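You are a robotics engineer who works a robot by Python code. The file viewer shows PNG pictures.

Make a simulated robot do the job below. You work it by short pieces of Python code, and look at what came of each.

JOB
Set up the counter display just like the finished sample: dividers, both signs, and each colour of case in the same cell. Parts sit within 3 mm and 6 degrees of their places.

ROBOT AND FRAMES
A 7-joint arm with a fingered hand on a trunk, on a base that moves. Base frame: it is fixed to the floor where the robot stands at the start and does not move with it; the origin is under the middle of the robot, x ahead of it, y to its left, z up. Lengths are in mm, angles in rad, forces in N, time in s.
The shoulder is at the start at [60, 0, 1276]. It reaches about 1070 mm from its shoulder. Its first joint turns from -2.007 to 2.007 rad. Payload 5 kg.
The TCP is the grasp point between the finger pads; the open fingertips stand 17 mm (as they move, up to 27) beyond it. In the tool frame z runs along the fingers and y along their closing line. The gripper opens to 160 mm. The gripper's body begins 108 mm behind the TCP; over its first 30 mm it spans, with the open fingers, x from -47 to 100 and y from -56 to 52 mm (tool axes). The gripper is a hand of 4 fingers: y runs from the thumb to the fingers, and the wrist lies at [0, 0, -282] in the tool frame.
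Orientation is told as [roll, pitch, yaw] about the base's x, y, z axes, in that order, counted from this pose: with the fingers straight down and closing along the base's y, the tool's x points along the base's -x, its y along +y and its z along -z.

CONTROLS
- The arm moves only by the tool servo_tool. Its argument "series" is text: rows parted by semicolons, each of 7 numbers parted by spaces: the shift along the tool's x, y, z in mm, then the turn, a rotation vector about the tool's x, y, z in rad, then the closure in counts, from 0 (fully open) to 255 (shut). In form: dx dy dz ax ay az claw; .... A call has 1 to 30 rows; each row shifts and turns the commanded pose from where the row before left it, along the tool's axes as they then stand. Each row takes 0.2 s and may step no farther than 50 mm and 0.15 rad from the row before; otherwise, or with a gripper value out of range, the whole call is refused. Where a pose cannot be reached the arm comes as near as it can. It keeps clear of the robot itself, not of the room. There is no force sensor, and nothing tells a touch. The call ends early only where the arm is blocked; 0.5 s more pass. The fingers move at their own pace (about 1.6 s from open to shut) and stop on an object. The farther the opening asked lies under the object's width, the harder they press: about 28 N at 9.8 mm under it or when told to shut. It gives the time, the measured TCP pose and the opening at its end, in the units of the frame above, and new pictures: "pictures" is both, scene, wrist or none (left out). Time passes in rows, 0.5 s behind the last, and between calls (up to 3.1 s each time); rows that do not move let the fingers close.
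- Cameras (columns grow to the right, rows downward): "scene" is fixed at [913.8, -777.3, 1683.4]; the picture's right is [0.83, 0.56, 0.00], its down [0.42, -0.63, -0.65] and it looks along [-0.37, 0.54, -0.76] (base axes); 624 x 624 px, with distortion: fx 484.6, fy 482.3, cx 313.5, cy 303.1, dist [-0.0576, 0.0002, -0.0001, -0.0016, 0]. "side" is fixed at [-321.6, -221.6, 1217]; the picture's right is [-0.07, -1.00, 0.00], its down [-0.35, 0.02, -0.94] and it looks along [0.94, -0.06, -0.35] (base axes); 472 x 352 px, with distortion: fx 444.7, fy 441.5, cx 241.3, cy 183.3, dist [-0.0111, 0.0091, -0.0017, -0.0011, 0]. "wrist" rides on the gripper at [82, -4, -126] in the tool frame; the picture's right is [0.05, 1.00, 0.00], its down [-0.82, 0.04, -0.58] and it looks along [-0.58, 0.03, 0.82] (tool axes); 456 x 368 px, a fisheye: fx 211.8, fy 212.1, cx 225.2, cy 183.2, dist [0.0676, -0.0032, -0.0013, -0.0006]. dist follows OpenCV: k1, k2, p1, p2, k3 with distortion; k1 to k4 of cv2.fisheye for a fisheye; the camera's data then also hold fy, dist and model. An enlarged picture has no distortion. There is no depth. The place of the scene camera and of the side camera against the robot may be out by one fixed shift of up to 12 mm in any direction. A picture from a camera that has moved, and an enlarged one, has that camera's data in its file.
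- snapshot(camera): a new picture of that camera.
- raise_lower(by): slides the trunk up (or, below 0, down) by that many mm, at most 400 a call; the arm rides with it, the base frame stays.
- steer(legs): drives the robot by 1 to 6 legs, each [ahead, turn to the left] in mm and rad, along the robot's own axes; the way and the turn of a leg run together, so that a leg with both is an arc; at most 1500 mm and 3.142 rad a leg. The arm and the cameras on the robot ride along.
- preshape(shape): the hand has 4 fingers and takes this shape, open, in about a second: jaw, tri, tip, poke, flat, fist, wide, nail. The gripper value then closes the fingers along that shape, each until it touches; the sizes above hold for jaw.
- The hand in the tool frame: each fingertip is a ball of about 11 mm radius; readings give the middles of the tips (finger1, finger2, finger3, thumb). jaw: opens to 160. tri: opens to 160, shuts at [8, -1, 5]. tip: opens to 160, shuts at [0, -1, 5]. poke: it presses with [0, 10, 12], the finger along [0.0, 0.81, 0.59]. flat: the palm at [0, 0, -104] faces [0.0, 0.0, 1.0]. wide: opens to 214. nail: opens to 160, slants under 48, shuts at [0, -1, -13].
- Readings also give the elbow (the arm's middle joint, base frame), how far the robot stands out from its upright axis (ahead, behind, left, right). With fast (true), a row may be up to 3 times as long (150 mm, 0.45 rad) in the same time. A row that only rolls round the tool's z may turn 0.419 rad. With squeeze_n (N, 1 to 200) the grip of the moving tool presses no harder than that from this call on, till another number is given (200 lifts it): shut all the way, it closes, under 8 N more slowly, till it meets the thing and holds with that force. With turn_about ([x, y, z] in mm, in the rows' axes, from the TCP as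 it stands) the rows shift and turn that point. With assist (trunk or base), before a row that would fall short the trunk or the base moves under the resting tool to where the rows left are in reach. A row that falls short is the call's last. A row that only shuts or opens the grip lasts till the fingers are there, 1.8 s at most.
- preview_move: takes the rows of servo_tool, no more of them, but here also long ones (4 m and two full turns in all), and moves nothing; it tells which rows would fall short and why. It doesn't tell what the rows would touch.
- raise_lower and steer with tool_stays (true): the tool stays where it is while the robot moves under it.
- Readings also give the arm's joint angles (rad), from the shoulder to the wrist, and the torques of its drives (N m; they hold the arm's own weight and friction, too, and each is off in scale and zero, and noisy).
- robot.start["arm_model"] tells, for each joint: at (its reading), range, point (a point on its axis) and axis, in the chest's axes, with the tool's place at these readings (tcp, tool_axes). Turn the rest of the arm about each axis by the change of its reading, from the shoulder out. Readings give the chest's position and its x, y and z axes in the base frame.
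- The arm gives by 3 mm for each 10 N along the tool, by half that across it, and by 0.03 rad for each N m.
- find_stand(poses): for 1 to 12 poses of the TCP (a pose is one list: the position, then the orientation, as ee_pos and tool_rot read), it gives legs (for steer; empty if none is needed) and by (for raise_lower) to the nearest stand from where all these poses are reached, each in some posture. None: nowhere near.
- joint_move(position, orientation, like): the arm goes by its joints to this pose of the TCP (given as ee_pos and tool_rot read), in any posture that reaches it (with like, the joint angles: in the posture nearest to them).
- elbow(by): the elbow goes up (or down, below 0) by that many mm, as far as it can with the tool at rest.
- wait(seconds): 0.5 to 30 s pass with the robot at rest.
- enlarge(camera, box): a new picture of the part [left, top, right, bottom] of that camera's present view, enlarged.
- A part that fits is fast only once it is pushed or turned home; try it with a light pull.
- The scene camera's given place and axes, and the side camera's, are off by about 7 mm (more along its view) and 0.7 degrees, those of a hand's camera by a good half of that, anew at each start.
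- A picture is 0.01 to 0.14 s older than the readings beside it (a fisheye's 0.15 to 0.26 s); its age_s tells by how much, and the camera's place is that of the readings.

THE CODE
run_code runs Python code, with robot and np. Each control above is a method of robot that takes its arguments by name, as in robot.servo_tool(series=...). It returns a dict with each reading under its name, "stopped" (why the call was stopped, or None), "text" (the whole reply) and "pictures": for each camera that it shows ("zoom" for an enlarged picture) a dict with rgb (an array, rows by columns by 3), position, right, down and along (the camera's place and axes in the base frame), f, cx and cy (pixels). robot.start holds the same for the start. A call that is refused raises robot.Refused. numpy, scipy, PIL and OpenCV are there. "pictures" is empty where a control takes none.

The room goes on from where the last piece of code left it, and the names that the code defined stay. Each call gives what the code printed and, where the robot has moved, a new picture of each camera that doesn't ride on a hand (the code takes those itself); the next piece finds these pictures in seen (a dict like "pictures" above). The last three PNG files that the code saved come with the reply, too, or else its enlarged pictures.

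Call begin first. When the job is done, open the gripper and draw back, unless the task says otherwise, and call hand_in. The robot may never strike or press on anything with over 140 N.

Request:
begin()

```text
The code runs in /workdir/runs/start0.
t: 0.0
ee_pos: [123.0, -467.6, 1030.8]
tool_rot: [0.001, 0.0, 0.002]
opening: 160.1
shape: jaw
fingertips: [[30.3, 89.9, 6.6], [0.2, 90.1, 7.1], [-30.0, 89.9, 6.8], [-0.1, -92.1, 4.6]]
joint angles: [0.922, 0.536, -0.607, 2.049, 0.262, 0.808, 2.669]
joint torques: [0.01, -21.74, -3.86, -7.87, -0.26, 0.22, 0.06]
elbow: [178.6, -193.0, 1590.0]
trunk travel left (down, up): [-885.0, 105.0]
robot x, y, heading: [-0.8, -1.8, 0.003]
stands out: [302.0, 302.0, 345.0, 576.0]
chest position: [-0.3, 0.6, 1275.5]
chest axes: [[1.0, 0.0, 0.0], [0.0, 1.0, 0.0001], [0.0, -0.0001, 1.0]]
at 0 s; pictures: scene, side
```

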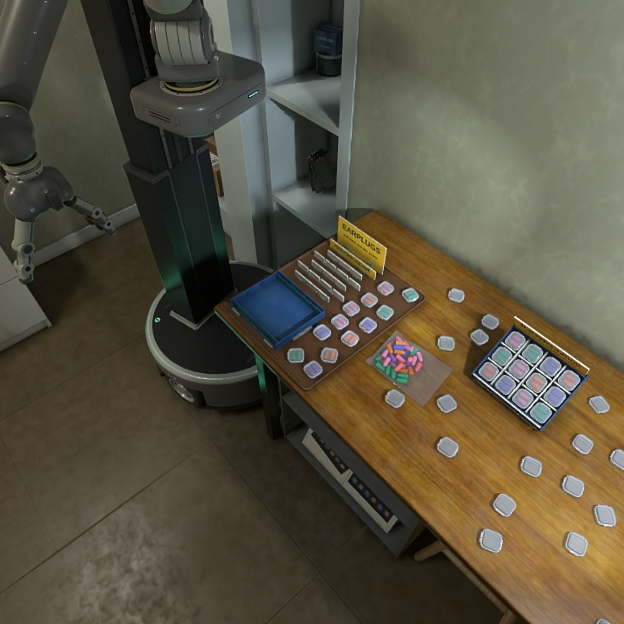

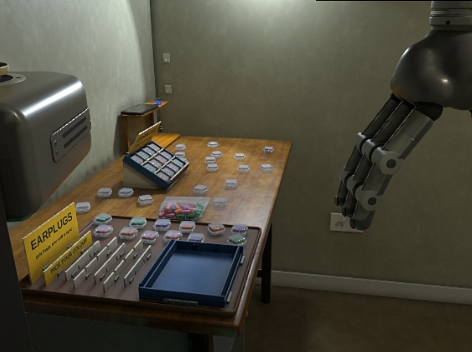

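```python
print(robot.start.keys())
print(robot.start['arm_model'])
for k,v in robot.start['pictures'].items():
    print(k,{a:b for a,b in v.items() if a!='rgb'})
r=robot.enlarge(camera='scene',box=[215,200,435,420])
print(r['text'])
r=robot.enlarge(camera='scene',box=[460,305,600,445])
r=robot.enlarge(camera='side',box=[10,190,270,320])
```

```text
dict_keys(['stopped', 'text', 't', 'ee_pos', 'tool_rot', 'opening', 'shape', 'fingertips', 'joint angles', 'joint torques', 'elbow', 'trunk travel left (down, up)', 'robot x, y, heading', 'stands out', 'chest position', 'chest axes', 'pictures', 'arm_model'])
{'at': [0.92206, 0.53617, -0.60668, 2.04849, 0.26128, 0.80861, 2.66791], 'range': [[-1.95477, 1.95477], [-0.31416, 2.70526], [-2.56563, 2.56563], [0.03491, 2.56563], [-2.86234, 2.86234], [-2.86234, 2.86234], [-3.00197, 3.00197]], 'point': [[60.0, 0.1, -99.9], [60.0, 0.1, 0.1], [95.8, -47.1, 99.9], [178.3, -193.2, 316.1], [167.7, -301.8, 242.1], [123.2, -467.2, 36.8], [123.2, -467.2, -33.2]], 'axis': [[0.0, -0.0001, -1.0], [0.7968, 0.6042, -0.0001], [0.3086, -0.4069, 0.8597], [0.9508, 0.1058, -0.2913], [-0.1664, -0.6187, -0.7678], [0.7706, -0.3951, -0.5], [0.0001, -0.0003, -1.0]], 'slides': [False, False, False, False, False, False, False], 'tcp': [123.3, -467.3, -244.9], 'tool_axes': [[-1.0, -0.0001, -0.0001], [-0.0001, 1.0, -0.0003], [0.0001, -0.0003, -1.0]]}
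scene {'position': array([ 913.8, -777.3, 1683.4]), 'right': array([0.8288, 0.5595, 0.    ]), 'down': array([ 0.4238, -0.6278, -0.6529]), 'along': array([-0.3653,  0.5411, -0.7575]), 'f': 484.6, 'cx': 313.5, 'cy': 303.1, 'fy': 482.3, 'dist': array([-0.0576,  0.0002, -0.0001, -0.0016,  0.    ]), 'model': 'radial', 'age_s': 0.018}
wrist {'position': array([  40.6, -471.3, 1156.7]), 'right': array([-5.190e-02,  9.987e-01,  9.000e-04]), 'down': array([0.8152, 0.0419, 0.5778]), 'along': array([ 0.5769,  0.0308, -0.8161]), 'f': 211.8, 'cx': 225.2, 'cy': 183.2, 'fy': 212.1, 'dist': array([ 0.0676, -0.0032, -0.0013, -0.0006]), 'model': 'fisheye', 'age_s': 0.168}
side {'position': array([-321.6, -221.6, 1217. ]), 'right': array([-0.0669, -0.9978,  0.    ]), 'down': array([-0.3451,  0.0231, -0.9383]), 'along': array([ 0.9362, -0.0627, -0.3459]), 'f': 444.7, 'cx': 241.3, 'cy': 183.3, 'fy': 441.5, 'dist': array([-0.0111,  0.0091, -0.0017, -0.0011,  0.    ]), 'model': 'radial', 'age_s': 0.031}
2.80 times; it has an f, cx and cy of its own
at 0 s; pictures: 002_zoom.png, 003_zoom.png, 004_zoom.png
```

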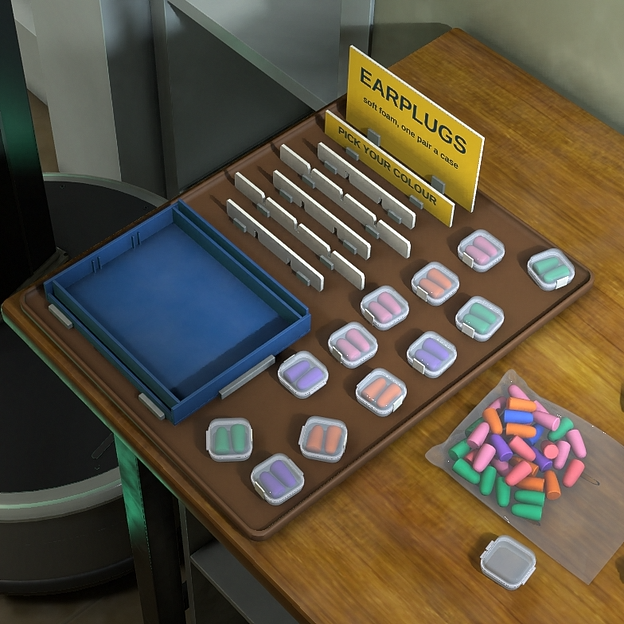

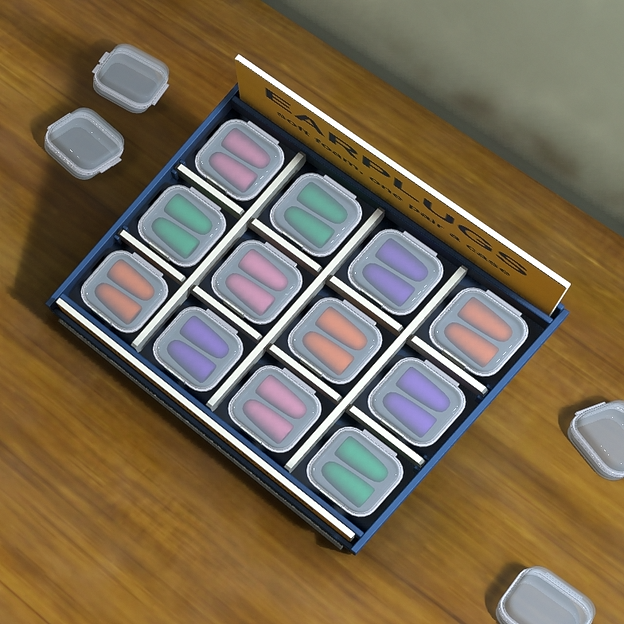

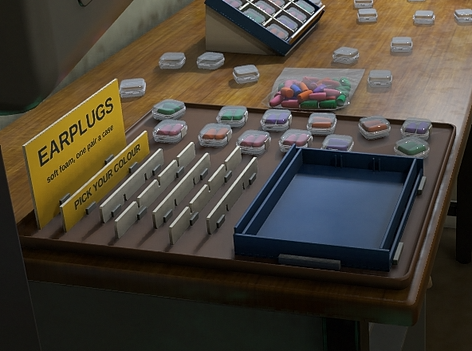

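```python
import time
Z={}
Z['tray']=robot.enlarge(camera='scene',box=[222,258,332,368])['pictures']['zoom']
Z['div']=robot.enlarge(camera='scene',box=[285,205,395,315])['pictures']['zoom']
Z['sdiv']=robot.enlarge(camera='side',box=[15,200,155,305])['pictures']['zoom']
for k in Z: print(k,{a:b for a,b in Z[k].items() if a!='rgb'},Z[k]['rgb'].shape)
```

```text
tray {'position': array([ 913.8, -777.3, 1683.4]), 'right': array([0.8288, 0.5595, 0.    ]), 'down': array([ 0.4238, -0.6278, -0.6529]), 'along': array([-0.3653,  0.5411, -0.7575]), 'f': 2729.8, 'cx': 517.7, 'cy': 255.9, 'age_s': 0.018} (624, 624, 3)
div {'position': array([ 913.8, -777.3, 1683.4]), 'right': array([0.8288, 0.5595, 0.    ]), 'down': array([ 0.4238, -0.6278, -0.6529]), 'along': array([-0.3653,  0.5411, -0.7575]), 'f': 2725.5, 'cx': 161.9, 'cy': 556.6, 'age_s': 0.018} (624, 624, 3)
sdiv {'position': array([-321.6, -221.6, 1217. ]), 'right': array([-0.0669, -0.9978,  0.    ]), 'down': array([-0.3451,  0.0231, -0.9383]), 'along': array([ 0.9362, -0.0627, -0.3459]), 'f': 1468.2, 'cx': 752.5, 'cy': -55.8, 'age_s': 0.031} (351, 472, 3)
at 0 s; pictures: 005_zoom.png, 006_zoom.png, 007_zoom.png
```

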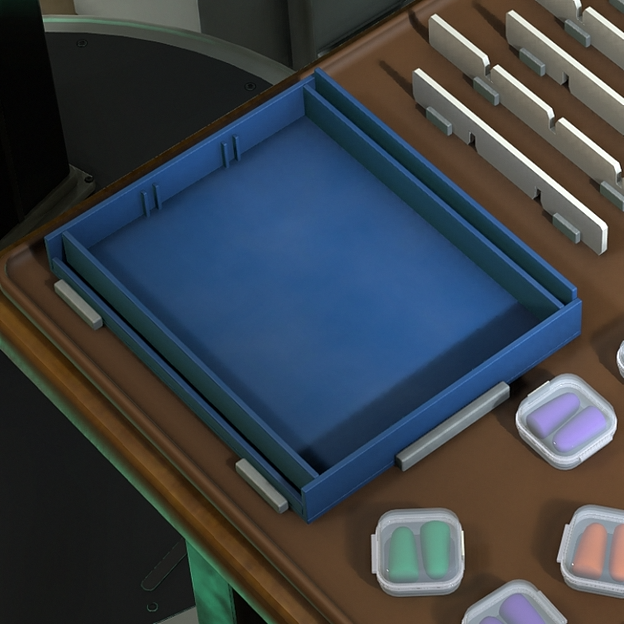

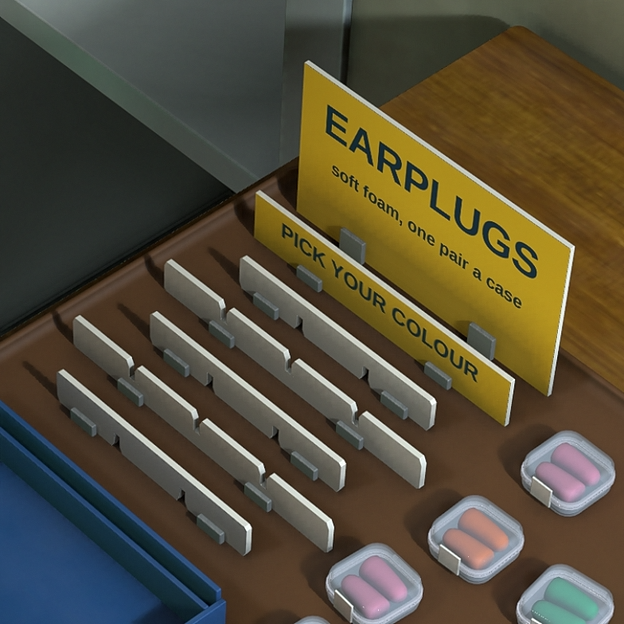

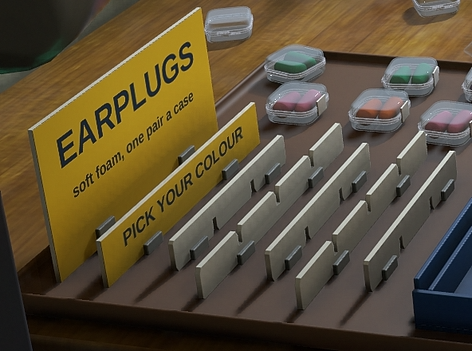

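```python
Z['stray']=robot.enlarge(camera='side',box=[130,225,260,322])['pictures']['zoom']
Z['ssam']=robot.enlarge(camera='side',box=[105,115,205,195])['pictures']['zoom']
Z['cases']=robot.enlarge(camera='scene',box=[280,265,430,395])['pictures']['zoom']
```

```text
at 0 s; pictures: 008_zoom.png, 009_zoom.png, 010_zoom.png
```

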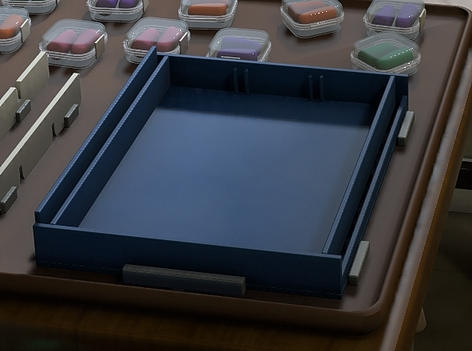

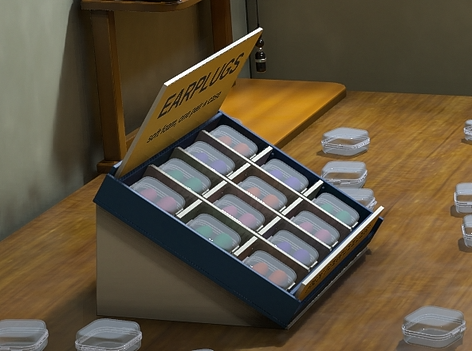

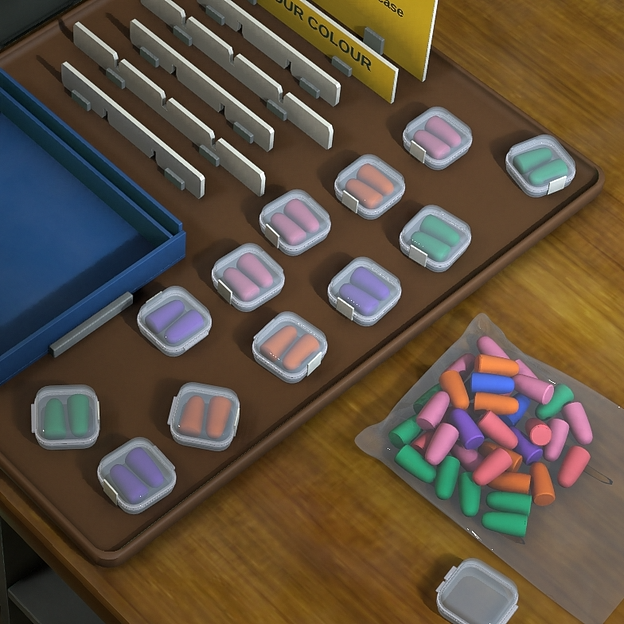

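```python
import cv2
from PIL import Image, ImageDraw
from scipy.spatial.transform import Rotation as Rot
from scipy.optimize import least_squares
np.set_printoptions(precision=2,suppress=True,linewidth=160)
def camR(c):
    R=np.array([c['right'],c['down'],c['along']],float)
    u,s,vt=np.linalg.svd(R); return u@vt
def ray(c,uv):
    uv=np.array(uv,float).reshape(-1,1,2)
    K=np.array([[c['f'],0,c['cx']],[0,c.get('fy',c['f']),c['cy']],[0,0,1]])
    m=c.get('model')
    if m=='fisheye': p=cv2.fisheye.undistortPoints(uv,K,np.array(c['dist'],float))
    elif m=='radial': p=cv2.undistortPoints(uv,K,np.array(c['dist'],float))
    else: p=cv2.undistortPoints(uv,K,np.zeros(5))
    p=p.reshape(-1,2); d=np.c_[p,np.ones(len(p))]@camR(c)
    d/=np.linalg.norm(d,axis=1)[:,None]
    return d if len(d)>1 else d[0]
def proj(c,P):
    P=np.array(P,float).reshape(-1,3)
    q=(P-c['position'])@camR(c).T
    K=np.array([[c['f'],0,c['cx']],[0,c.get('fy',c['f']),c['cy']],[0,0,1]])
    m=c.get('model')
    if m=='fisheye':
        r=np.hypot(q[:,0],q[:,1]); th=np.arctan2(r,q[:,2]); k=c['dist']
        td=th*(1+k[0]*th**2+k[1]*th**4+k[2]*th**6+k[3]*th**8)
        s=td/np.maximum(r,1e-9)
        uv=np.c_[K[0,0]*q[:,0]*s+K[0,2],K[1,1]*q[:,1]*s+K[1,2]]
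    elif m=='radial':
        uv=cv2.projectPoints(q,np.zeros(3),np.zeros(3),K,np.array(c['dist'],float))[0].reshape(-1,2)
    else:
        uv=np.c_[K[0,0]*q[:,0]/q[:,2]+K[0,2],K[1,1]*q[:,1]/q[:,2]+K[1,2]]
    return uv if len(uv)>1 else uv[0]
def tri(obs):
    A=np.zeros((3,3));b=np.zeros(3)
    for c,uv in obs:
        d=ray(c,uv);M=np.eye(3)-np.outer(d,d);A+=M;b+=M@c['position']
    P=np.linalg.solve(A,b)
    e=[np.linalg.norm(np.cross(P-c['position'],ray(c,uv))) for c,uv in obs]
    return P,np.array(e)
def onz(c,uv,z):
    d=ray(c,uv); 
    if d.ndim==1: return c['position']+d*(z-c['position'][2])/d[2]
    return c['position']+d*((z-c['position'][2])/d[:,2])[:,None]
for n,a,b in [('FL',(46,238),(342,258)),('RL',(317,72),(35,225)),('RR',(581,301),(146,56)),('FR',(303,490),(408,77)),('FLb',(52,272),(342,297))]:
    print(n,*tri([(Z['tray'],a),(Z['stray'],b)]))
for n,a,b in [('signL',(306,62),(29,129)),('signR',(574,246),(202,8)),('ssL',(258,191),(98,238)),('ssR',(514,378),(255,103)),('d1L',(60,371),(365,262)),('d1R',(249,525),(453,153)),('signLb',(298,210),(58,283))]:
    print(n,*tri([(Z['div'],a),(Z['sdiv'],b)]))
r=robot.snapshot(camera='wrist')
Image.fromarray(r['pictures']['wrist']['rgb']).resize((912,736)).save('w.png')
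```

```text
FL [ 303.29 -238.46  783.96] [2.88 2.88]
RL [340.32 -91.61 784.15] [1.81 1.81]
RR [ 514.94 -132.26  780.29] [4.89 4.89]
FR [ 477.52 -282.2   782.33] [3.74 3.74]
FLb [ 303.7  -238.66  761.96] [3.39 3.39]
signL [396.9  112.37 855.52] [1.82 1.82]
signR [563.78  70.06 854.56] [0.91 0.91]
ssL [390.3   83.88 791.99] [2.03 2.03]
ssR [556.15  42.27 790.12] [1.09 1.09]
d1L [374.84 -60.86 780.32] [2.74 2.74]
d1R [499.08 -91.91 779.02] [2. 2.]
signLb [396.61 112.46 761.02] [1.68 1.68]
at 0 s; pictures: w.png
```

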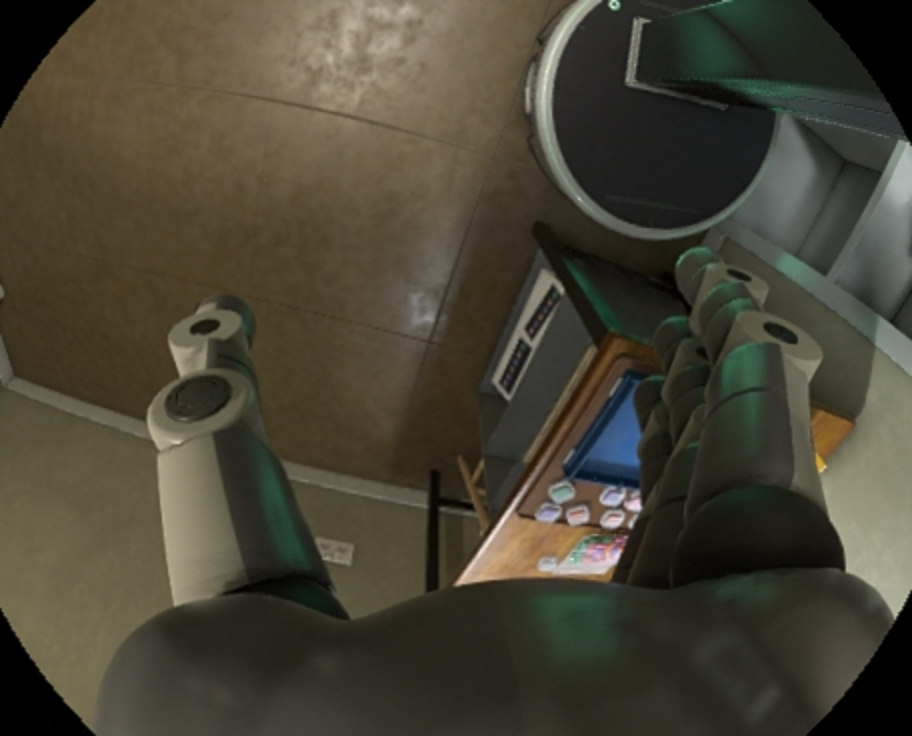

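```python
R0=np.diag([-1.,1,-1])
def rpy2R(r): return Rot.from_euler('xyz',r).as_matrix()@R0
def R2rpy(R): return Rot.from_matrix(R@R0).as_euler('xyz')
ST={'last':robot.start,'claw':0}
LOG=[]
def upd(r):
    ST['last']=r; LOG.append({k:v for k,v in r.items() if k not in('pictures','text')})
    if r.get('stopped'): print('STOPPED:',r['stopped'])
    return r
def pose():
    r=ST['last']; return np.array(r['ee_pos'],float),rpy2R(r['tool_rot'])
def rows_to(p0,Ra,p1,Rb,claw,step=40,astep=0.12):
    rv=Rot.from_matrix(Ra.T@Rb).as_rotvec()
    n=int(max(1,np.ceil(np.linalg.norm(p1-p0)/step),np.ceil(np.linalg.norm(rv)/astep)))
    rows=[];R=Ra.copy()
    for i in range(n):
        d=R.T@((p1-p0)/n); rows.append([*d,*(rv/n),claw]); R=R@Rot.from_rotvec(rv/n).as_matrix()
    return rows
def fmt(rows): return '; '.join(' '.join(['%.3f'%x for x in r[:3]]+['%.5f'%x for x in r[3:6]]+['%d'%r[6]]) for r in rows)
def servo(rows,**kw):
    for i in range(0,len(rows),30):
        r=upd(robot.servo_tool(series=fmt(rows[i:i+30]),**kw))
        if r.get('stopped'): break
    return r
def show():
    r=ST['last']; print('t',r['t'],'pos',r['ee_pos'],'rot',r['tool_rot'],'open',r['opening'],'q',r['joint angles'])
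p,R=pose()
rows=rows_to(p,R,np.array([400,-200,1000.]),rpy2R([0,0,-0.24]),0)
print(robot.preview_move(series=fmt(rows))['text'])
r=servo(rows); print(r['text'])
r=upd(robot.preshape(shape='tip')); print(r['text'])
r=robot.snapshot(camera='wrist'); print(r['text'])
Image.fromarray(r['pictures']['wrist']['rgb']).resize((912,736)).save('w.png')
```

```text
every row is in reach
fingertips at the last pose, as now bent (base frame): [[393.0, -106.0, 992.0], [422.0, -113.0, 992.0], [452.0, -120.0, 992.0], [379.0, -290.0, 996.0]]
t: 2.7
ee_pos: [402.5, -201.4, 999.5]
tool_rot: [-0.003, -0.004, -0.238]
opening: 160.1
shape: jaw
fingertips: [[30.5, 90.5, 5.6], [1.1, 90.3, 5.8], [-30.2, 90.0, 5.8], [-0.1, -92.1, 4.6]]
joint angles: [-0.576, 1.073, -1.347, 2.285, 0.951, 1.283, 3.004]
joint torques: [0.01, -19.23, -12.36, -3.52, -0.09, 0.19, 0.03]
elbow: [367.8, 153.8, 1452.4]
joints allow a turn about the tool's z of: [0.524, -6.283]
trunk travel left (down, up): [-885.0, 105.0]
robot x, y, heading: [-0.8, -1.8, 0.003]
stands out: [470.0, 302.0, 345.0, 345.0]
chest position: [-0.4, 0.2, 1275.7]
chest axes: [[1.0, -0.0001, 0.0], [0.0001, 1.0, 0.0004], [0.0, -0.0004, 1.0]]
t: 3.6
ee_pos: [402.6, -200.0, 999.5]
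tool_rot: [-0.001, -0.004, -0.238]
opening: 160.1
shape: tip
fingertips: [[29.8, 120.2, -10.1], [1.1, 90.3, 5.8], [-29.5, 122.2, -11.3], [-0.1, -92.8, 3.9]]
joint angles: [-0.576, 1.072, -1.346, 2.285, 0.951, 1.283, 3.004]
joint torques: [-0.1, -17.9, -12.95, -3.69, -0.12, 0.12, 0.16]
elbow: [367.8, 153.8, 1452.4]
trunk travel left (down, up): [-885.0, 105.0]
robot x, y, heading: [-0.8, -1.8, 0.003]
stands out: [475.0, 302.0, 345.0, 345.0]
chest position: [-0.2, 0.9, 1275.7]
chest axes: [[1.0, 0.0, -0.0001], [0.0, 1.0, -0.0001], [0.0001, 0.0001, 1.0]]
taken
at 4 s; pictures: scene, side, w.png
```

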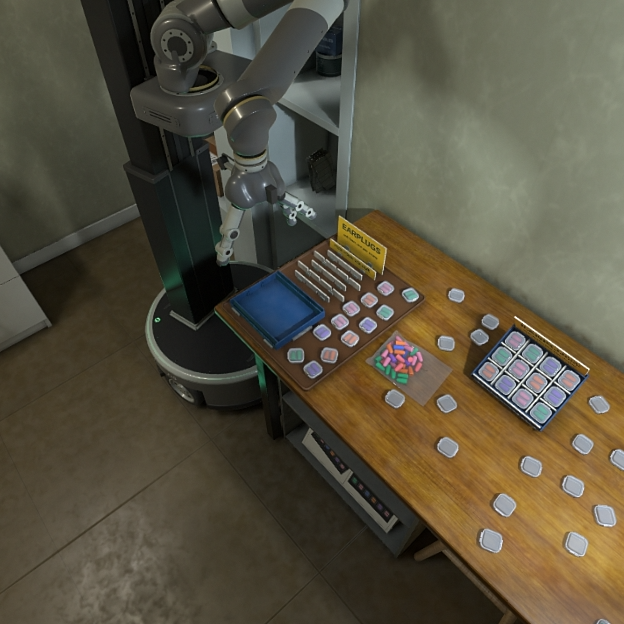

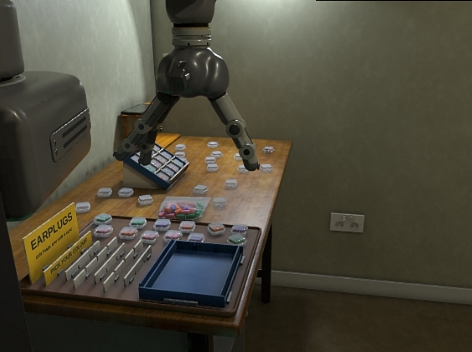

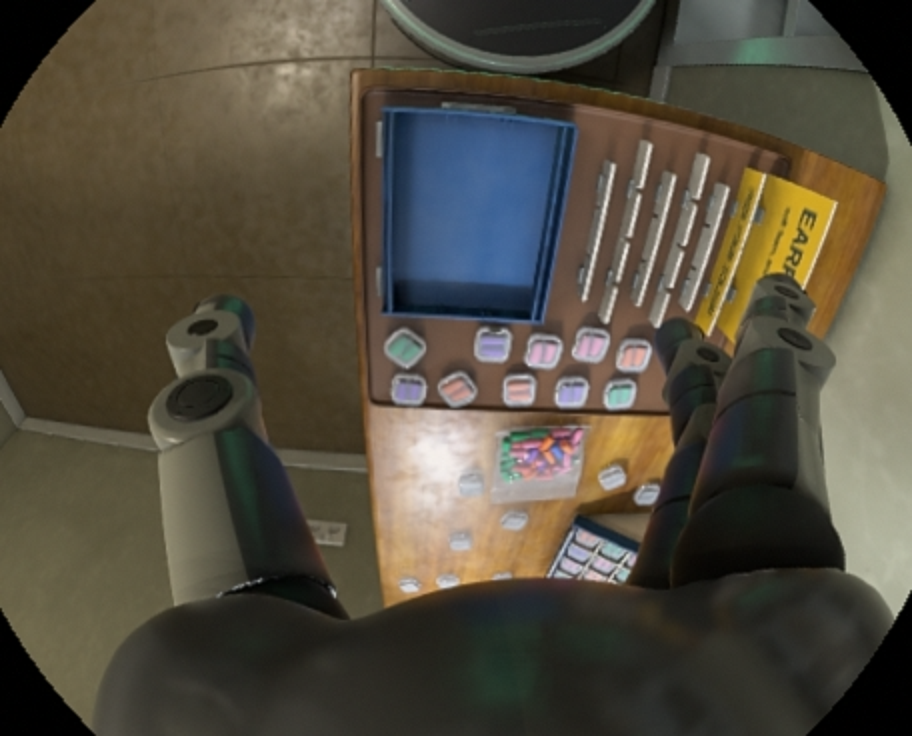

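```python
def grip(c,**kw):
    ST['claw']=c
    r=servo([[0,0,0,0,0,0,c]],**kw); return r
def side_hand(name,box=[130,60,270,200]):
    z=robot.enlarge(camera='side',box=box)['pictures']['zoom']; return z
ims=[]
TAB={}
for sh in ['tip','nail','jaw']:
    grip(0); r=upd(robot.preshape(shape=sh)); TAB[sh]=[]
    for c in [160,180,200,220,240,255]:
        r=grip(c); print(sh,c,r['opening'],r['fingertips'],r['ee_pos'])
        TAB[sh].append((c,r['opening'],r['fingertips']))
        if c in(180,255): ims.append(side_hand(sh)['rgb'])
print([i.shape for i in ims])
Image.fromarray(np.vstack([np.hstack(ims[0::2]),np.hstack(ims[1::2])])).save('h.png')
```

```text
tip 160 59.2 [[30.3, 121.9, -12.7], [-0.6, 40.3, 5.6], [-29.8, 123.8, -14.2], [0.4, -41.5, 4.1]] [402.5, -200.1, 999.5]
tip 180 46.3 [[29.7, 125.0, -14.7], [0.1, 34.1, 5.8], [-29.8, 124.5, -14.5], [-0.1, -35.9, 3.6]] [402.5, -200.1, 999.5]
tip 200 33.0 [[29.7, 125.0, -14.7], [-0.6, 26.8, 7.2], [-30.1, 122.2, -13.1], [0.2, -29.6, 5.5]] [402.5, -200.1, 999.5]
tip 220 21.3 [[30.7, 123.9, -14.0], [0.1, 20.6, 6.5], [-29.4, 124.4, -14.5], [-0.3, -24.3, 3.3]] [402.5, -200.1, 999.5]
tip 240 9.6 [[30.3, 122.5, -13.2], [0.2, 14.8, 5.9], [-29.4, 124.4, -14.5], [-0.7, -18.4, 3.5]] [402.5, -200.2, 999.5]
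tip 255 0.0 [[30.1, 118.2, -8.8], [0.0, 6.3, 4.2], [-29.5, 120.6, -10.8], [0.5, -11.1, 3.1]] [402.5, -200.2, 999.5]
nail 160 60.1 [[30.0, 120.9, -13.0], [0.4, 33.1, -3.5], [-30.4, 118.6, -9.1], [0.2, -38.7, -1.9]] [402.5, -200.2, 999.5]
nail 180 48.0 [[29.4, 122.6, -13.1], [-0.6, 33.8, -11.8], [-30.1, 122.5, -12.4], [-0.3, -36.1, -13.8]] [402.5, -200.1, 999.5]
nail 200 33.8 [[29.4, 122.6, -13.1], [0.4, 26.5, -12.5], [-29.5, 123.3, -12.4], [-0.3, -30.6, -14.7]] [402.5, -200.2, 999.5]
nail 220 21.6 [[30.3, 123.1, -14.4], [-0.8, 21.4, -12.0], [-29.6, 124.0, -14.1], [-0.5, -23.7, -14.3]] [402.5, -200.1, 999.5]
nail 240 9.0 [[30.1, 122.7, -12.4], [0.2, 14.4, -12.1], [-29.4, 125.0, -15.2], [-0.3, -17.2, -14.5]] [402.5, -200.2, 999.5]
nail 255 0.3 [[30.1, 125.0, -14.9], [-0.2, 8.3, -11.2], [-29.4, 125.0, -15.2], [-0.7, -11.4, -14.3]] [402.5, -200.2, 999.5]
jaw 160 59.1 [[30.0, 39.5, 5.4], [-0.6, 38.6, 5.9], [-29.8, 39.4, 5.9], [-0.2, -43.5, 4.0]] [402.5, -200.1, 999.5]
jaw 180 48.1 [[30.4, 34.0, 6.2], [0.2, 33.8, 6.1], [-29.8, 34.3, 5.9], [0.0, -34.9, 4.1]] [402.5, -200.1, 999.5]
jaw 200 35.3 [[30.4, 28.3, 5.8], [0.0, 28.9, 6.3], [-29.8, 26.8, 6.4], [-0.6, -28.7, 4.2]] [402.5, -200.1, 999.5]
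jaw 220 20.9 [[30.0, 21.0, 7.1], [-0.1, 20.8, 5.4], [-29.3, 21.9, 6.1], [0.0, -23.5, 4.3]] [402.5, -200.1, 999.5]
jaw 240 9.5 [[29.8, 14.7, 5.5], [0.5, 14.4, 5.7], [-29.8, 15.5, 6.0], [-0.5, -15.9, 4.1]] [402.5, -200.1, 999.5]
jaw 255 0.0 [[29.6, 5.1, 4.7], [0.0, 10.3, 6.0], [-30.2, 4.9, 5.2], [0.1, -10.1, 2.8]] [402.5, -200.2, 999.5]
[(351, 472, 3), (351, 472, 3), (351, 472, 3), (351, 472, 3), (351, 472, 3), (351, 472, 3)]
at 34 s; pictures: scene, side, h.png
```

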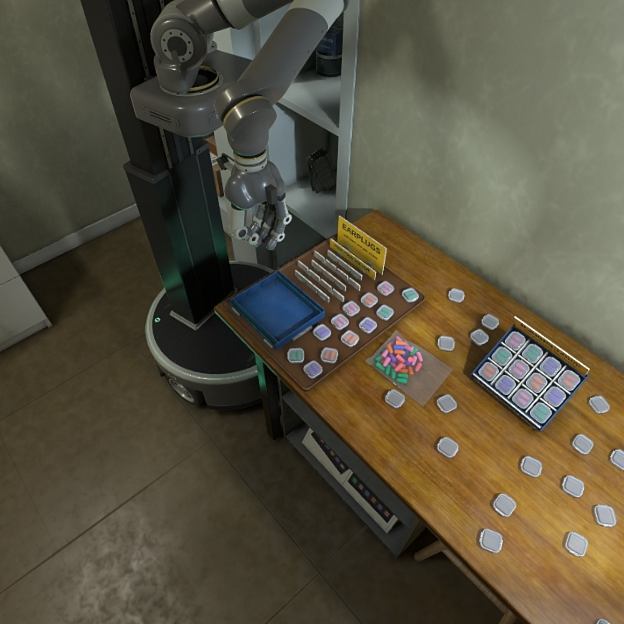

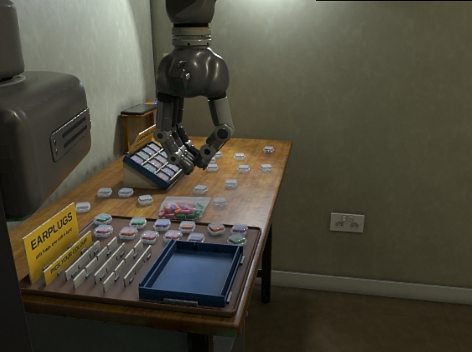

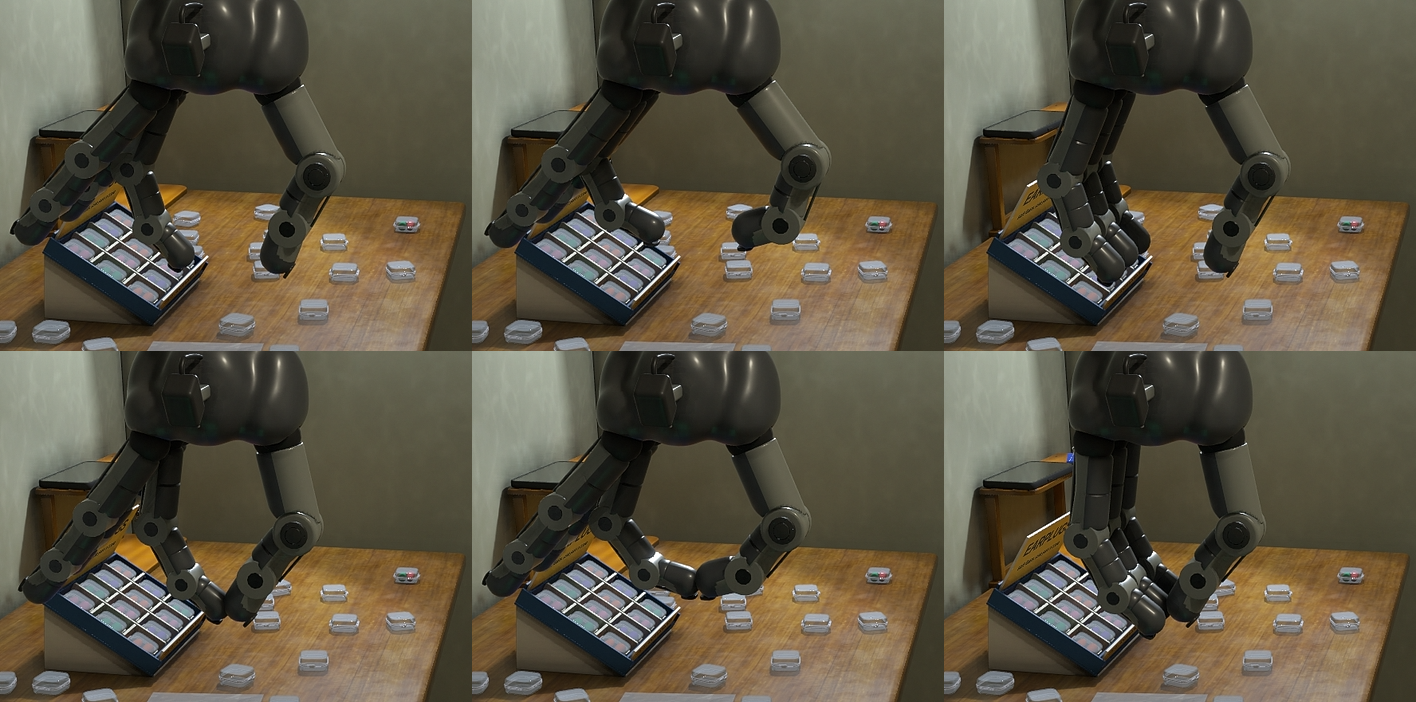

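```python
grip(0)
def goto(p1,rpy=None,R1=None,claw=None,step=40,astep=0.12,fix=1,tol=0.25,**kw):
    if claw is None: claw=ST['claw']
    ST['claw']=claw
    p1=np.array(p1,float)
    if R1 is None: R1=rpy2R(rpy) if rpy is not None else pose()[1]
    p,R=pose()
    r=servo(rows_to(p,R,p1,R1,claw,step,astep),**kw)
    for i in range(fix):
        if r.get('stopped'): break
        p,R=pose()
        if np.linalg.norm(p-p1)<tol and np.linalg.norm(Rot.from_matrix(R.T@R1).as_rotvec())<0.003: break
        r=servo(rows_to(p,R,p1,R1,claw,step,astep),**kw)
    return r
def wz(box):
    r=robot.enlarge(camera='wrist',box=[int(b) for b in box]); c=r['pictures']['zoom']
    c['tp'],c['tR']=pose(); return c
def wsnap():
    r=robot.snapshot(camera='wrist'); c=r['pictures']['wrist']; c['tp'],c['tR']=pose(); return c
goto([450,-130,920],[0,0,-0.24],fix=0); show()
goto([450,-130,920],[0,0,-0.24],fix=0); show()
r=upd(robot.wait(seconds=1)); show()
s=wsnap(); z=wz([130,10,340,180])
print({a:b for a,b in s.items() if a!='rgb'}); print({a:b for a,b in z.items() if a!='rgb'},z['rgb'].shape)
Image.fromarray(s['rgb']).resize((912,736)).save('w.png'); Image.fromarray(z['rgb']).resize((912,736)).save('z.png')
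```

```text
t 35.8 pos [450.9, -129.0, 917.9] rot [-0.007, 0.001, -0.243] open 159.9 q [-0.799, 1.555, -1.386, 2.218, 1.152, 1.691, 3.016]
t 36.3 pos [448.5, -131.2, 921.6] rot [0.01, 0.001, -0.242] open 159.9 q [-0.784, 1.538, -1.384, 2.225, 1.145, 1.695, 2.993]
t 37.3 pos [449.2, -129.8, 920.9] rot [0.008, 0.001, -0.242] open 159.9 q [-0.784, 1.538, -1.384, 2.225, 1.145, 1.695, 2.993]
{'position': array([ 368. , -114.8, 1046.9]), 'right': array([0.19, 0.98, 0.01]), 'down': array([ 0.8 , -0.16,  0.58]), 'along': array([ 0.57, -0.1 , -0.82]), 'f': 211.8, 'cx': 225.2, 'cy': 183.2, 'fy': 212.1, 'dist': array([ 0.07, -0.  , -0.  , -0.  ]), 'model': 'fisheye', 'age_s': 0.183, 'tp': array([ 449.2, -129.8,  920.9]), 'tR': array([[-0.97,  0.24,  0.  ],
       [ 0.24,  0.97,  0.01],
       [ 0.  ,  0.01, -1.  ]])}
{'position': array([ 368. , -114.8, 1046.9]), 'right': array([0.19, 0.98, 0.01]), 'down': array([ 0.8 , -0.16,  0.58]), 'along': array([ 0.57, -0.1 , -0.82]), 'f': 342.3, 'cx': 202.4, 'cy': 421.3, 'age_s': 0.183, 'tp': array([ 449.2, -129.8,  920.9]), 'tR': array([[-0.97,  0.24,  0.  ],
       [ 0.24,  0.97,  0.01],
       [ 0.  ,  0.01, -1.  ]])} (456, 456, 3)
at 37 s; pictures: scene, side, w.png, z.png
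```

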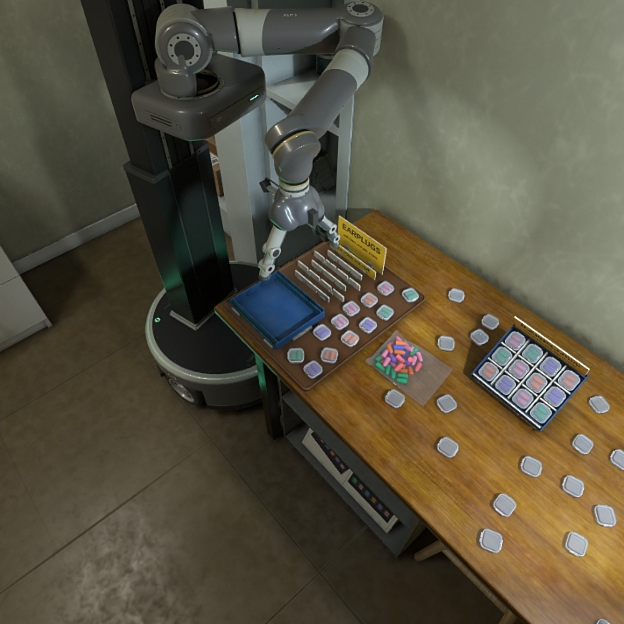

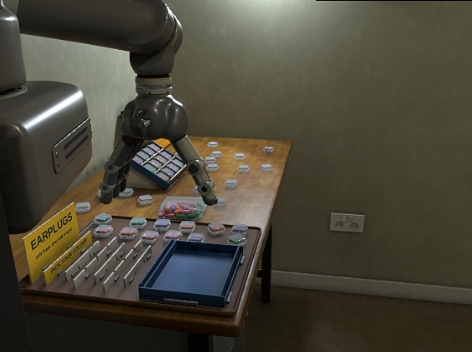

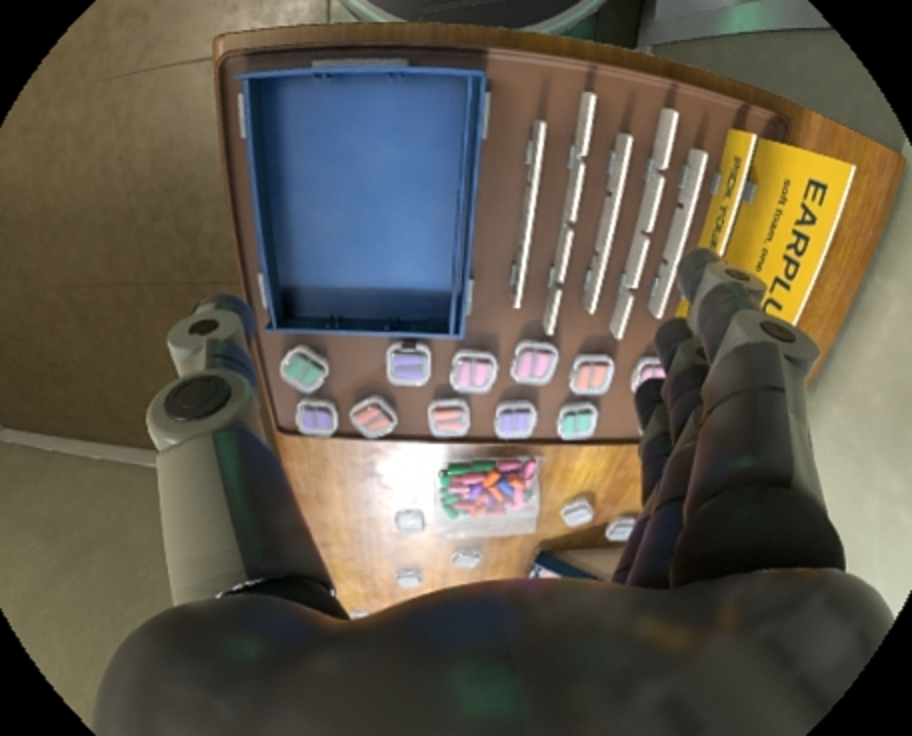

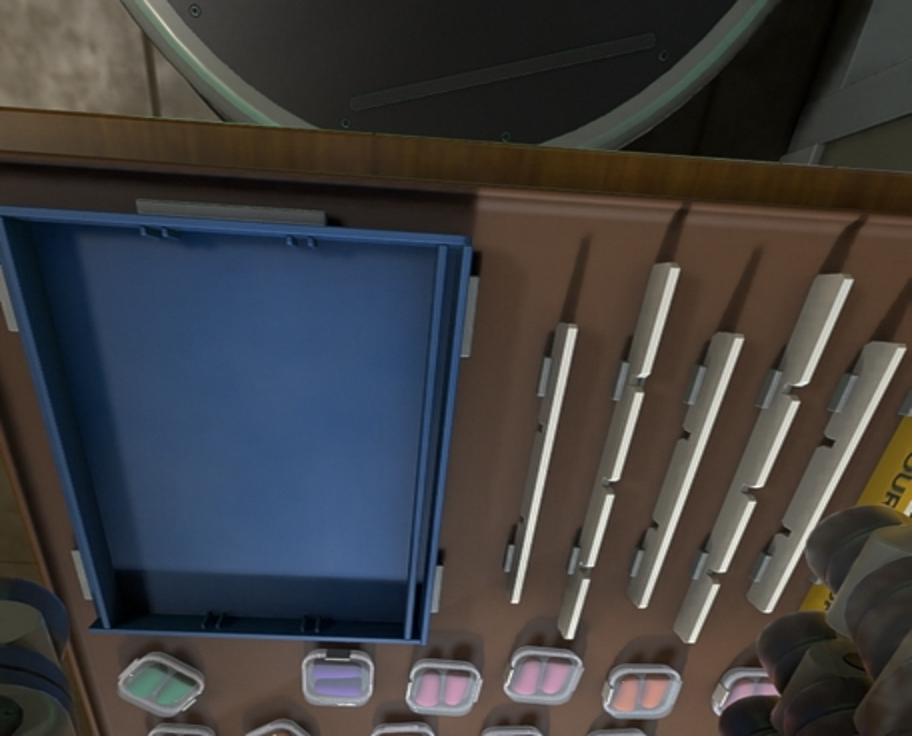

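```python
sc=seen['scene']
print('table back corner',onz(sc,(374,209),755),'back edge',onz(sc,(620,369),755),'front',onz(sc,(216,308),755))
print(ST['last']['elbow'],ST['last']['stands out'])
def settle(s=1.0): return upd(robot.wait(seconds=s))
goto([450,-180,980],[0,0,0.5],fix=0); show(); print(ST['last']['elbow'])
goto([450,-180,980],[0,0,1.33],fix=0); show(); print(ST['last']['elbow'])
r=upd(robot.elbow(by=200)); print(r['text'])
```

```text
table back corner [406.04 305.21 755.  ] back edge [1169.6   116.08  755.  ] front [ 272.31 -264.58  755.  ]
[361.0, 244.3, 1271.2] [514.0, 302.0, 345.0, 345.0]
t 39.1 pos [448.5, -180.6, 982.7] rot [-0.004, 0.003, 0.499] open 159.9 q [-0.653, 1.302, -1.426, 2.189, 0.977, 1.545, 2.262]
[383.2, 196.0, 1363.8]
t 40.9 pos [450.5, -182.0, 978.5] rot [-0.001, -0.002, 1.335] open 159.9 q [-0.607, 1.14, -1.316, 2.182, 0.96, 1.333, 1.538]
[372.7, 170.1, 1417.6]
t: 43.3
ee_pos: [449.0, -182.9, 977.5]
tool_rot: [-0.003, -0.001, 1.331]
opening: 159.9
shape: jaw
fingertips: [[29.5, 90.5, 7.2], [-0.4, 90.9, 7.9], [-30.5, 91.4, 7.0], [-0.1, -92.6, 3.3]]
joint angles: [0.035, 0.529, -0.452, 2.183, 0.304, 0.602, 2.391]
joint torques: [-0.85, -21.29, -2.44, -6.36, -0.14, 0.24, 0.04]
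elbow: [282.5, -25.1, 1585.1]
out of reach, approached as far as the arm can: row 1
trunk travel left (down, up): [-876.0, 114.0]
robot x, y, heading: [-0.8, -1.8, 0.003]
stands out: [558.0, 302.0, 345.0, 345.0]
chest position: [0.5, -0.9, 1266.2]
chest axes: [[1.0, 0.0, 0.0001], [0.0, 1.0, 0.0004], [-0.0001, -0.0004, 1.0]]
at 43 s; pictures: scene, side
```

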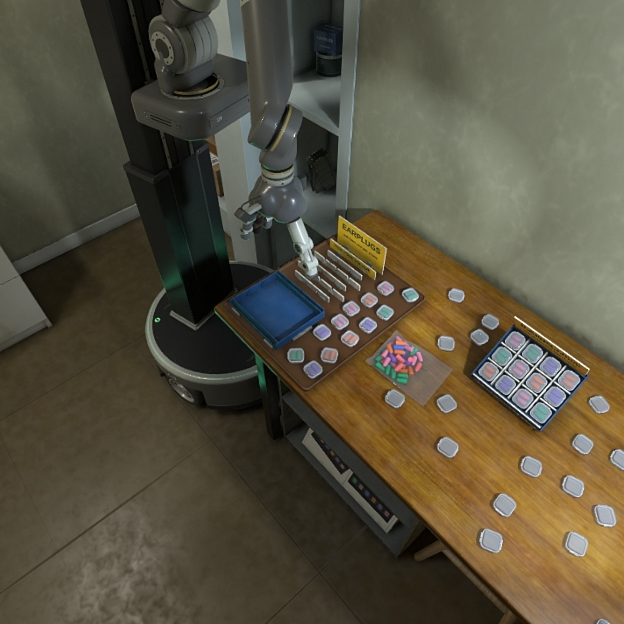

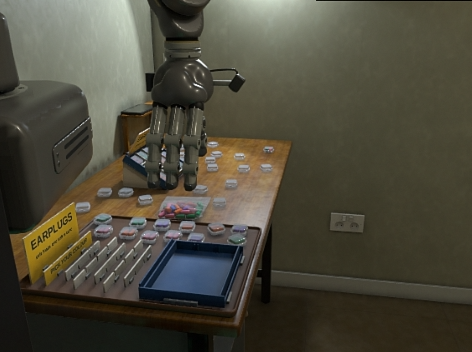

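```python
def goto(p1,rpy=None,R1=None,claw=None,step=30,astep=0.12,fix=1,tol=0.3,w=1.0,**kw):
    if claw is None: claw=ST['claw']
    ST['claw']=claw
    p1=np.array(p1,float)
    if R1 is None: R1=rpy2R(rpy) if rpy is not None else pose()[1]
    p,R=pose()
    r=servo(rows_to(p,R,p1,R1,claw,step,astep),**kw)
    if 'out of reach' in r['text']: print('REACH:',r['text'])
    if r.get('stopped'): return r
    if w: r=settle(w)
    for i in range(fix):
        p,R=pose()
        if np.linalg.norm(p-p1)<tol and np.linalg.norm(Rot.from_matrix(R.T@R1).as_rotvec())<0.003: break
        r=servo(rows_to(p,R,p1,R1,claw,step,astep),**kw)
        if r.get('stopped'): break
        if w: r=settle(w)
    return r
settle(1);show()
goto([440,-130,930],[0,0,1.33],fix=0,w=0); show()
for i in range(5): settle(0.5); show()
goto([440,-130,930],[0,0,1.33],fix=0,w=0); show()
for i in range(4): settle(0.5); show()
s=wsnap()
Image.fromarray(s['rgb']).resize((912,736)).save('w.png')
print(repr(s['position']),s['right'].tolist(),s['tR'].T@(s['position']-s['tp']))
```

```text
t 44.3 pos [450.0, -181.0, 977.3] rot [-0.001, -0.001, 1.332] open 159.9 q [0.035, 0.529, -0.454, 2.182, 0.307, 0.604, 2.386]
t 45.4 pos [439.0, -129.7, 932.6] rot [-0.003, 0.001, 1.331] open 159.9 q [0.01, 0.611, -0.347, 2.257, 0.485, 0.414, 2.419]
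t 45.9 pos [439.2, -130.0, 932.5] rot [-0.001, -0.001, 1.332] open 159.9 q [0.012, 0.611, -0.346, 2.257, 0.485, 0.414, 2.417]
t 46.4 pos [439.2, -130.0, 932.4] rot [-0.001, -0.001, 1.332] open 159.9 q [0.012, 0.611, -0.346, 2.257, 0.485, 0.414, 2.416]
t 46.9 pos [439.2, -130.0, 932.5] rot [-0.001, -0.001, 1.332] open 159.9 q [0.012, 0.611, -0.346, 2.257, 0.485, 0.414, 2.417]
t 47.4 pos [439.2, -130.0, 932.5] rot [-0.001, -0.001, 1.332] open 159.9 q [0.012, 0.611, -0.346, 2.257, 0.485, 0.414, 2.417]
t 47.9 pos [439.2, -130.0, 932.5] rot [-0.001, -0.001, 1.332] open 159.9 q [0.012, 0.611, -0.346, 2.257, 0.485, 0.414, 2.417]
t 48.4 pos [441.2, -130.5, 929.0] rot [-0.001, -0.001, 1.332] open 159.9 q [0.017, 0.621, -0.34, 2.251, 0.492, 0.41, 2.414]
t 48.9 pos [441.1, -130.3, 929.4] rot [-0.001, -0.001, 1.332] open 159.9 q [0.017, 0.62, -0.34, 2.251, 0.492, 0.41, 2.414]
t 49.4 pos [441.1, -130.3, 929.4] rot [-0.001, -0.001, 1.332] open 159.9 q [0.017, 0.62, -0.34, 2.251, 0.492, 0.41, 2.414]
t 49.9 pos [441.1, -130.3, 929.4] rot [-0.001, -0.001, 1.332] open 159.9 q [0.017, 0.62, -0.34, 2.251, 0.492, 0.41, 2.414]
t 50.5 pos [441.1, -130.3, 929.4] rot [-0.001, -0.001, 1.332] open 159.9 q [0.017, 0.62, -0.34, 2.251, 0.492, 0.41, 2.414]
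array([ 425.6, -209. , 1054.1]) [-0.9825, 0.1859, -0.0009] [  80.01   -3.68 -124.78]
at 50 s; pictures: scene, side, w.png
```

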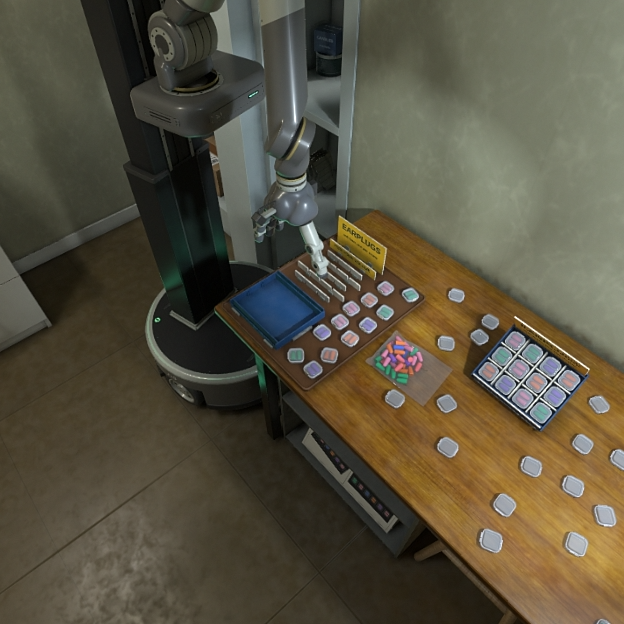

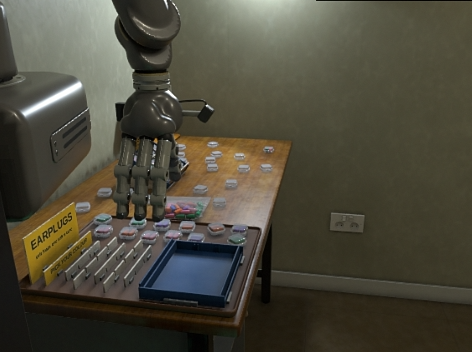

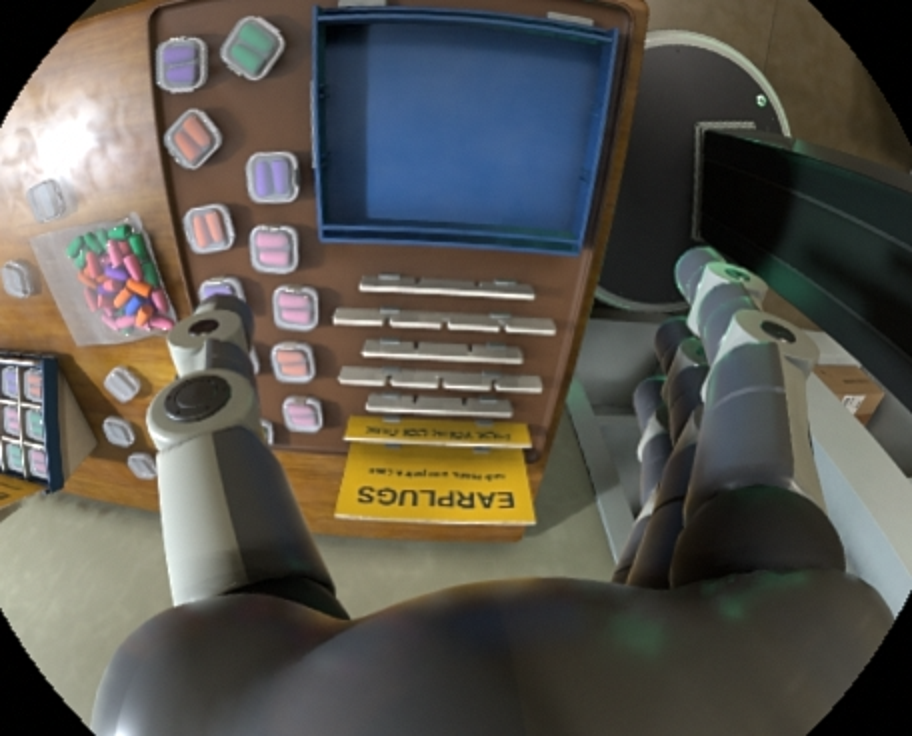

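```python
r=robot.snapshot(camera='wrist'); print(r.keys()); print(r['text']); print(r['pictures']['wrist']['position'])
CMD={'p':np.array([440.5,-130.2,929.8]),'R':rpy2R([-0.001,-0.001,1.332])}
def servo(rows,**kw):
    for i in range(0,len(rows),30):
        ch=rows[i:i+30]; txt=fmt(ch)
        r=robot.servo_tool(series=txt,**kw)
        for row in txt.split(';'):
            v=np.array(row.split(),float)
            CMD['p']=CMD['p']+CMD['R']@v[:3]; CMD['R']=CMD['R']@Rot.from_rotvec(v[3:6]).as_matrix()
        upd(r)
        if 'out of reach' in r['text'] or 'short' in r['text']: print('REACH:',r['text']); break
        if r.get('stopped'): break
    return r
def upd(r):
    ST['last']=r; d={k:v for k,v in r.items() if k not in('pictures','text')}; d['cp']=CMD['p'].copy(); d['cR']=CMD['R'].copy(); LOG.append(d)
    if r.get('stopped'): print('STOPPED:',r['stopped'])
    return r
def go(p1=None,rpy=None,R1=None,claw=None,step=25,astep=0.1,w=0.8,**kw):
    if claw is None: claw=ST['claw']
    ST['claw']=claw
    p1=CMD['p'].copy() if p1 is None else np.array(p1,float)
    if R1 is None: R1=rpy2R(rpy) if rpy is not None else CMD['R'].copy()
    r=servo(rows_to(CMD['p'],CMD['R'],p1,R1,claw,step,astep),**kw)
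    if w and not r.get('stopped'): r=settle(w)
    return r
def err():
    p,R=pose(); return p-CMD['p'],Rot.from_matrix(R@CMD['R'].T).as_rotvec()*1000
for d in [(0,0,2),(0,0,-2),(2,0,0),(-2,0,0),(0,2,0),(0,-2,0),(0,0,10),(0,0,-10),(20,0,0),(-20,0,0)]:
    go(CMD['p']+d); s=wsnap()
    print(d,*err(),'cam',CMD['R'].T@(s['position']-CMD['p']),s['tR'].T@(s['position']-s['tp']))
```

```text
dict_keys(['stopped', 'text', 'taken', 'pictures'])
taken
[ 425.6 -209.  1054.1]
(0, 0, 2) [ 0.3 -0.2 -1.4] [0. 0. 0.] cam [  80.31   -5.81 -124.77] [  80.19   -5.47 -126.17]
(0, 0, -2) [ 0.6  0.9 -1.8] [0. 0. 0.] cam [  81.27   -3.16 -125.28] [  82.28   -2.79 -127.08]
(2, 0, 0) [-1.3  1.  -2. ] [0. 0. 0.] cam [  80.32   -3.24 -123.18] [  80.98   -4.74 -125.18]
(-2, 0, 0) [-1.7  0.9 -2.4] [0. 0. 0.] cam [  79.62   -4.   -125.48] [  80.09   -5.87 -127.87]
(0, 2, 0) [-0.3  1.2 -1. ] [0. 0. 0.] cam [  80.01   -3.27 -124.68] [  81.1    -3.84 -125.68]
(0, -2, 0) [-0.2  0.8 -1.9] [0. 0. 0.] cam [  80.2    -3.73 -124.58] [  80.93   -4.11 -126.48]
(0, 0, 10) [-0.9  0.  -1.3] [0. 0. 0.] cam [  79.94   -0.99 -125.18] [  79.73   -1.86 -126.48]
(0, 0, -10) [-1.3  0.  -2.4] [-1.46  2.42 -9.  ] cam [  80.27   -3.02 -124.08] [  80.17   -4.76 -126.32]
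(20, 0, 0) [ 0.7 -0.2 -3. ] [-1.46  2.42 -9.  ] cam [  81.78   -3.6  -123.78] [  81.97   -3.35 -126.62]
(-20, 0, 0) [ 0.3 -0.6 -2.6] [-1.46  2.42 -9.  ] cam [  82.43   -2.62 -122.58] [  82.14   -2.68 -125.02]
at 64 s; pictures: scene, side
```

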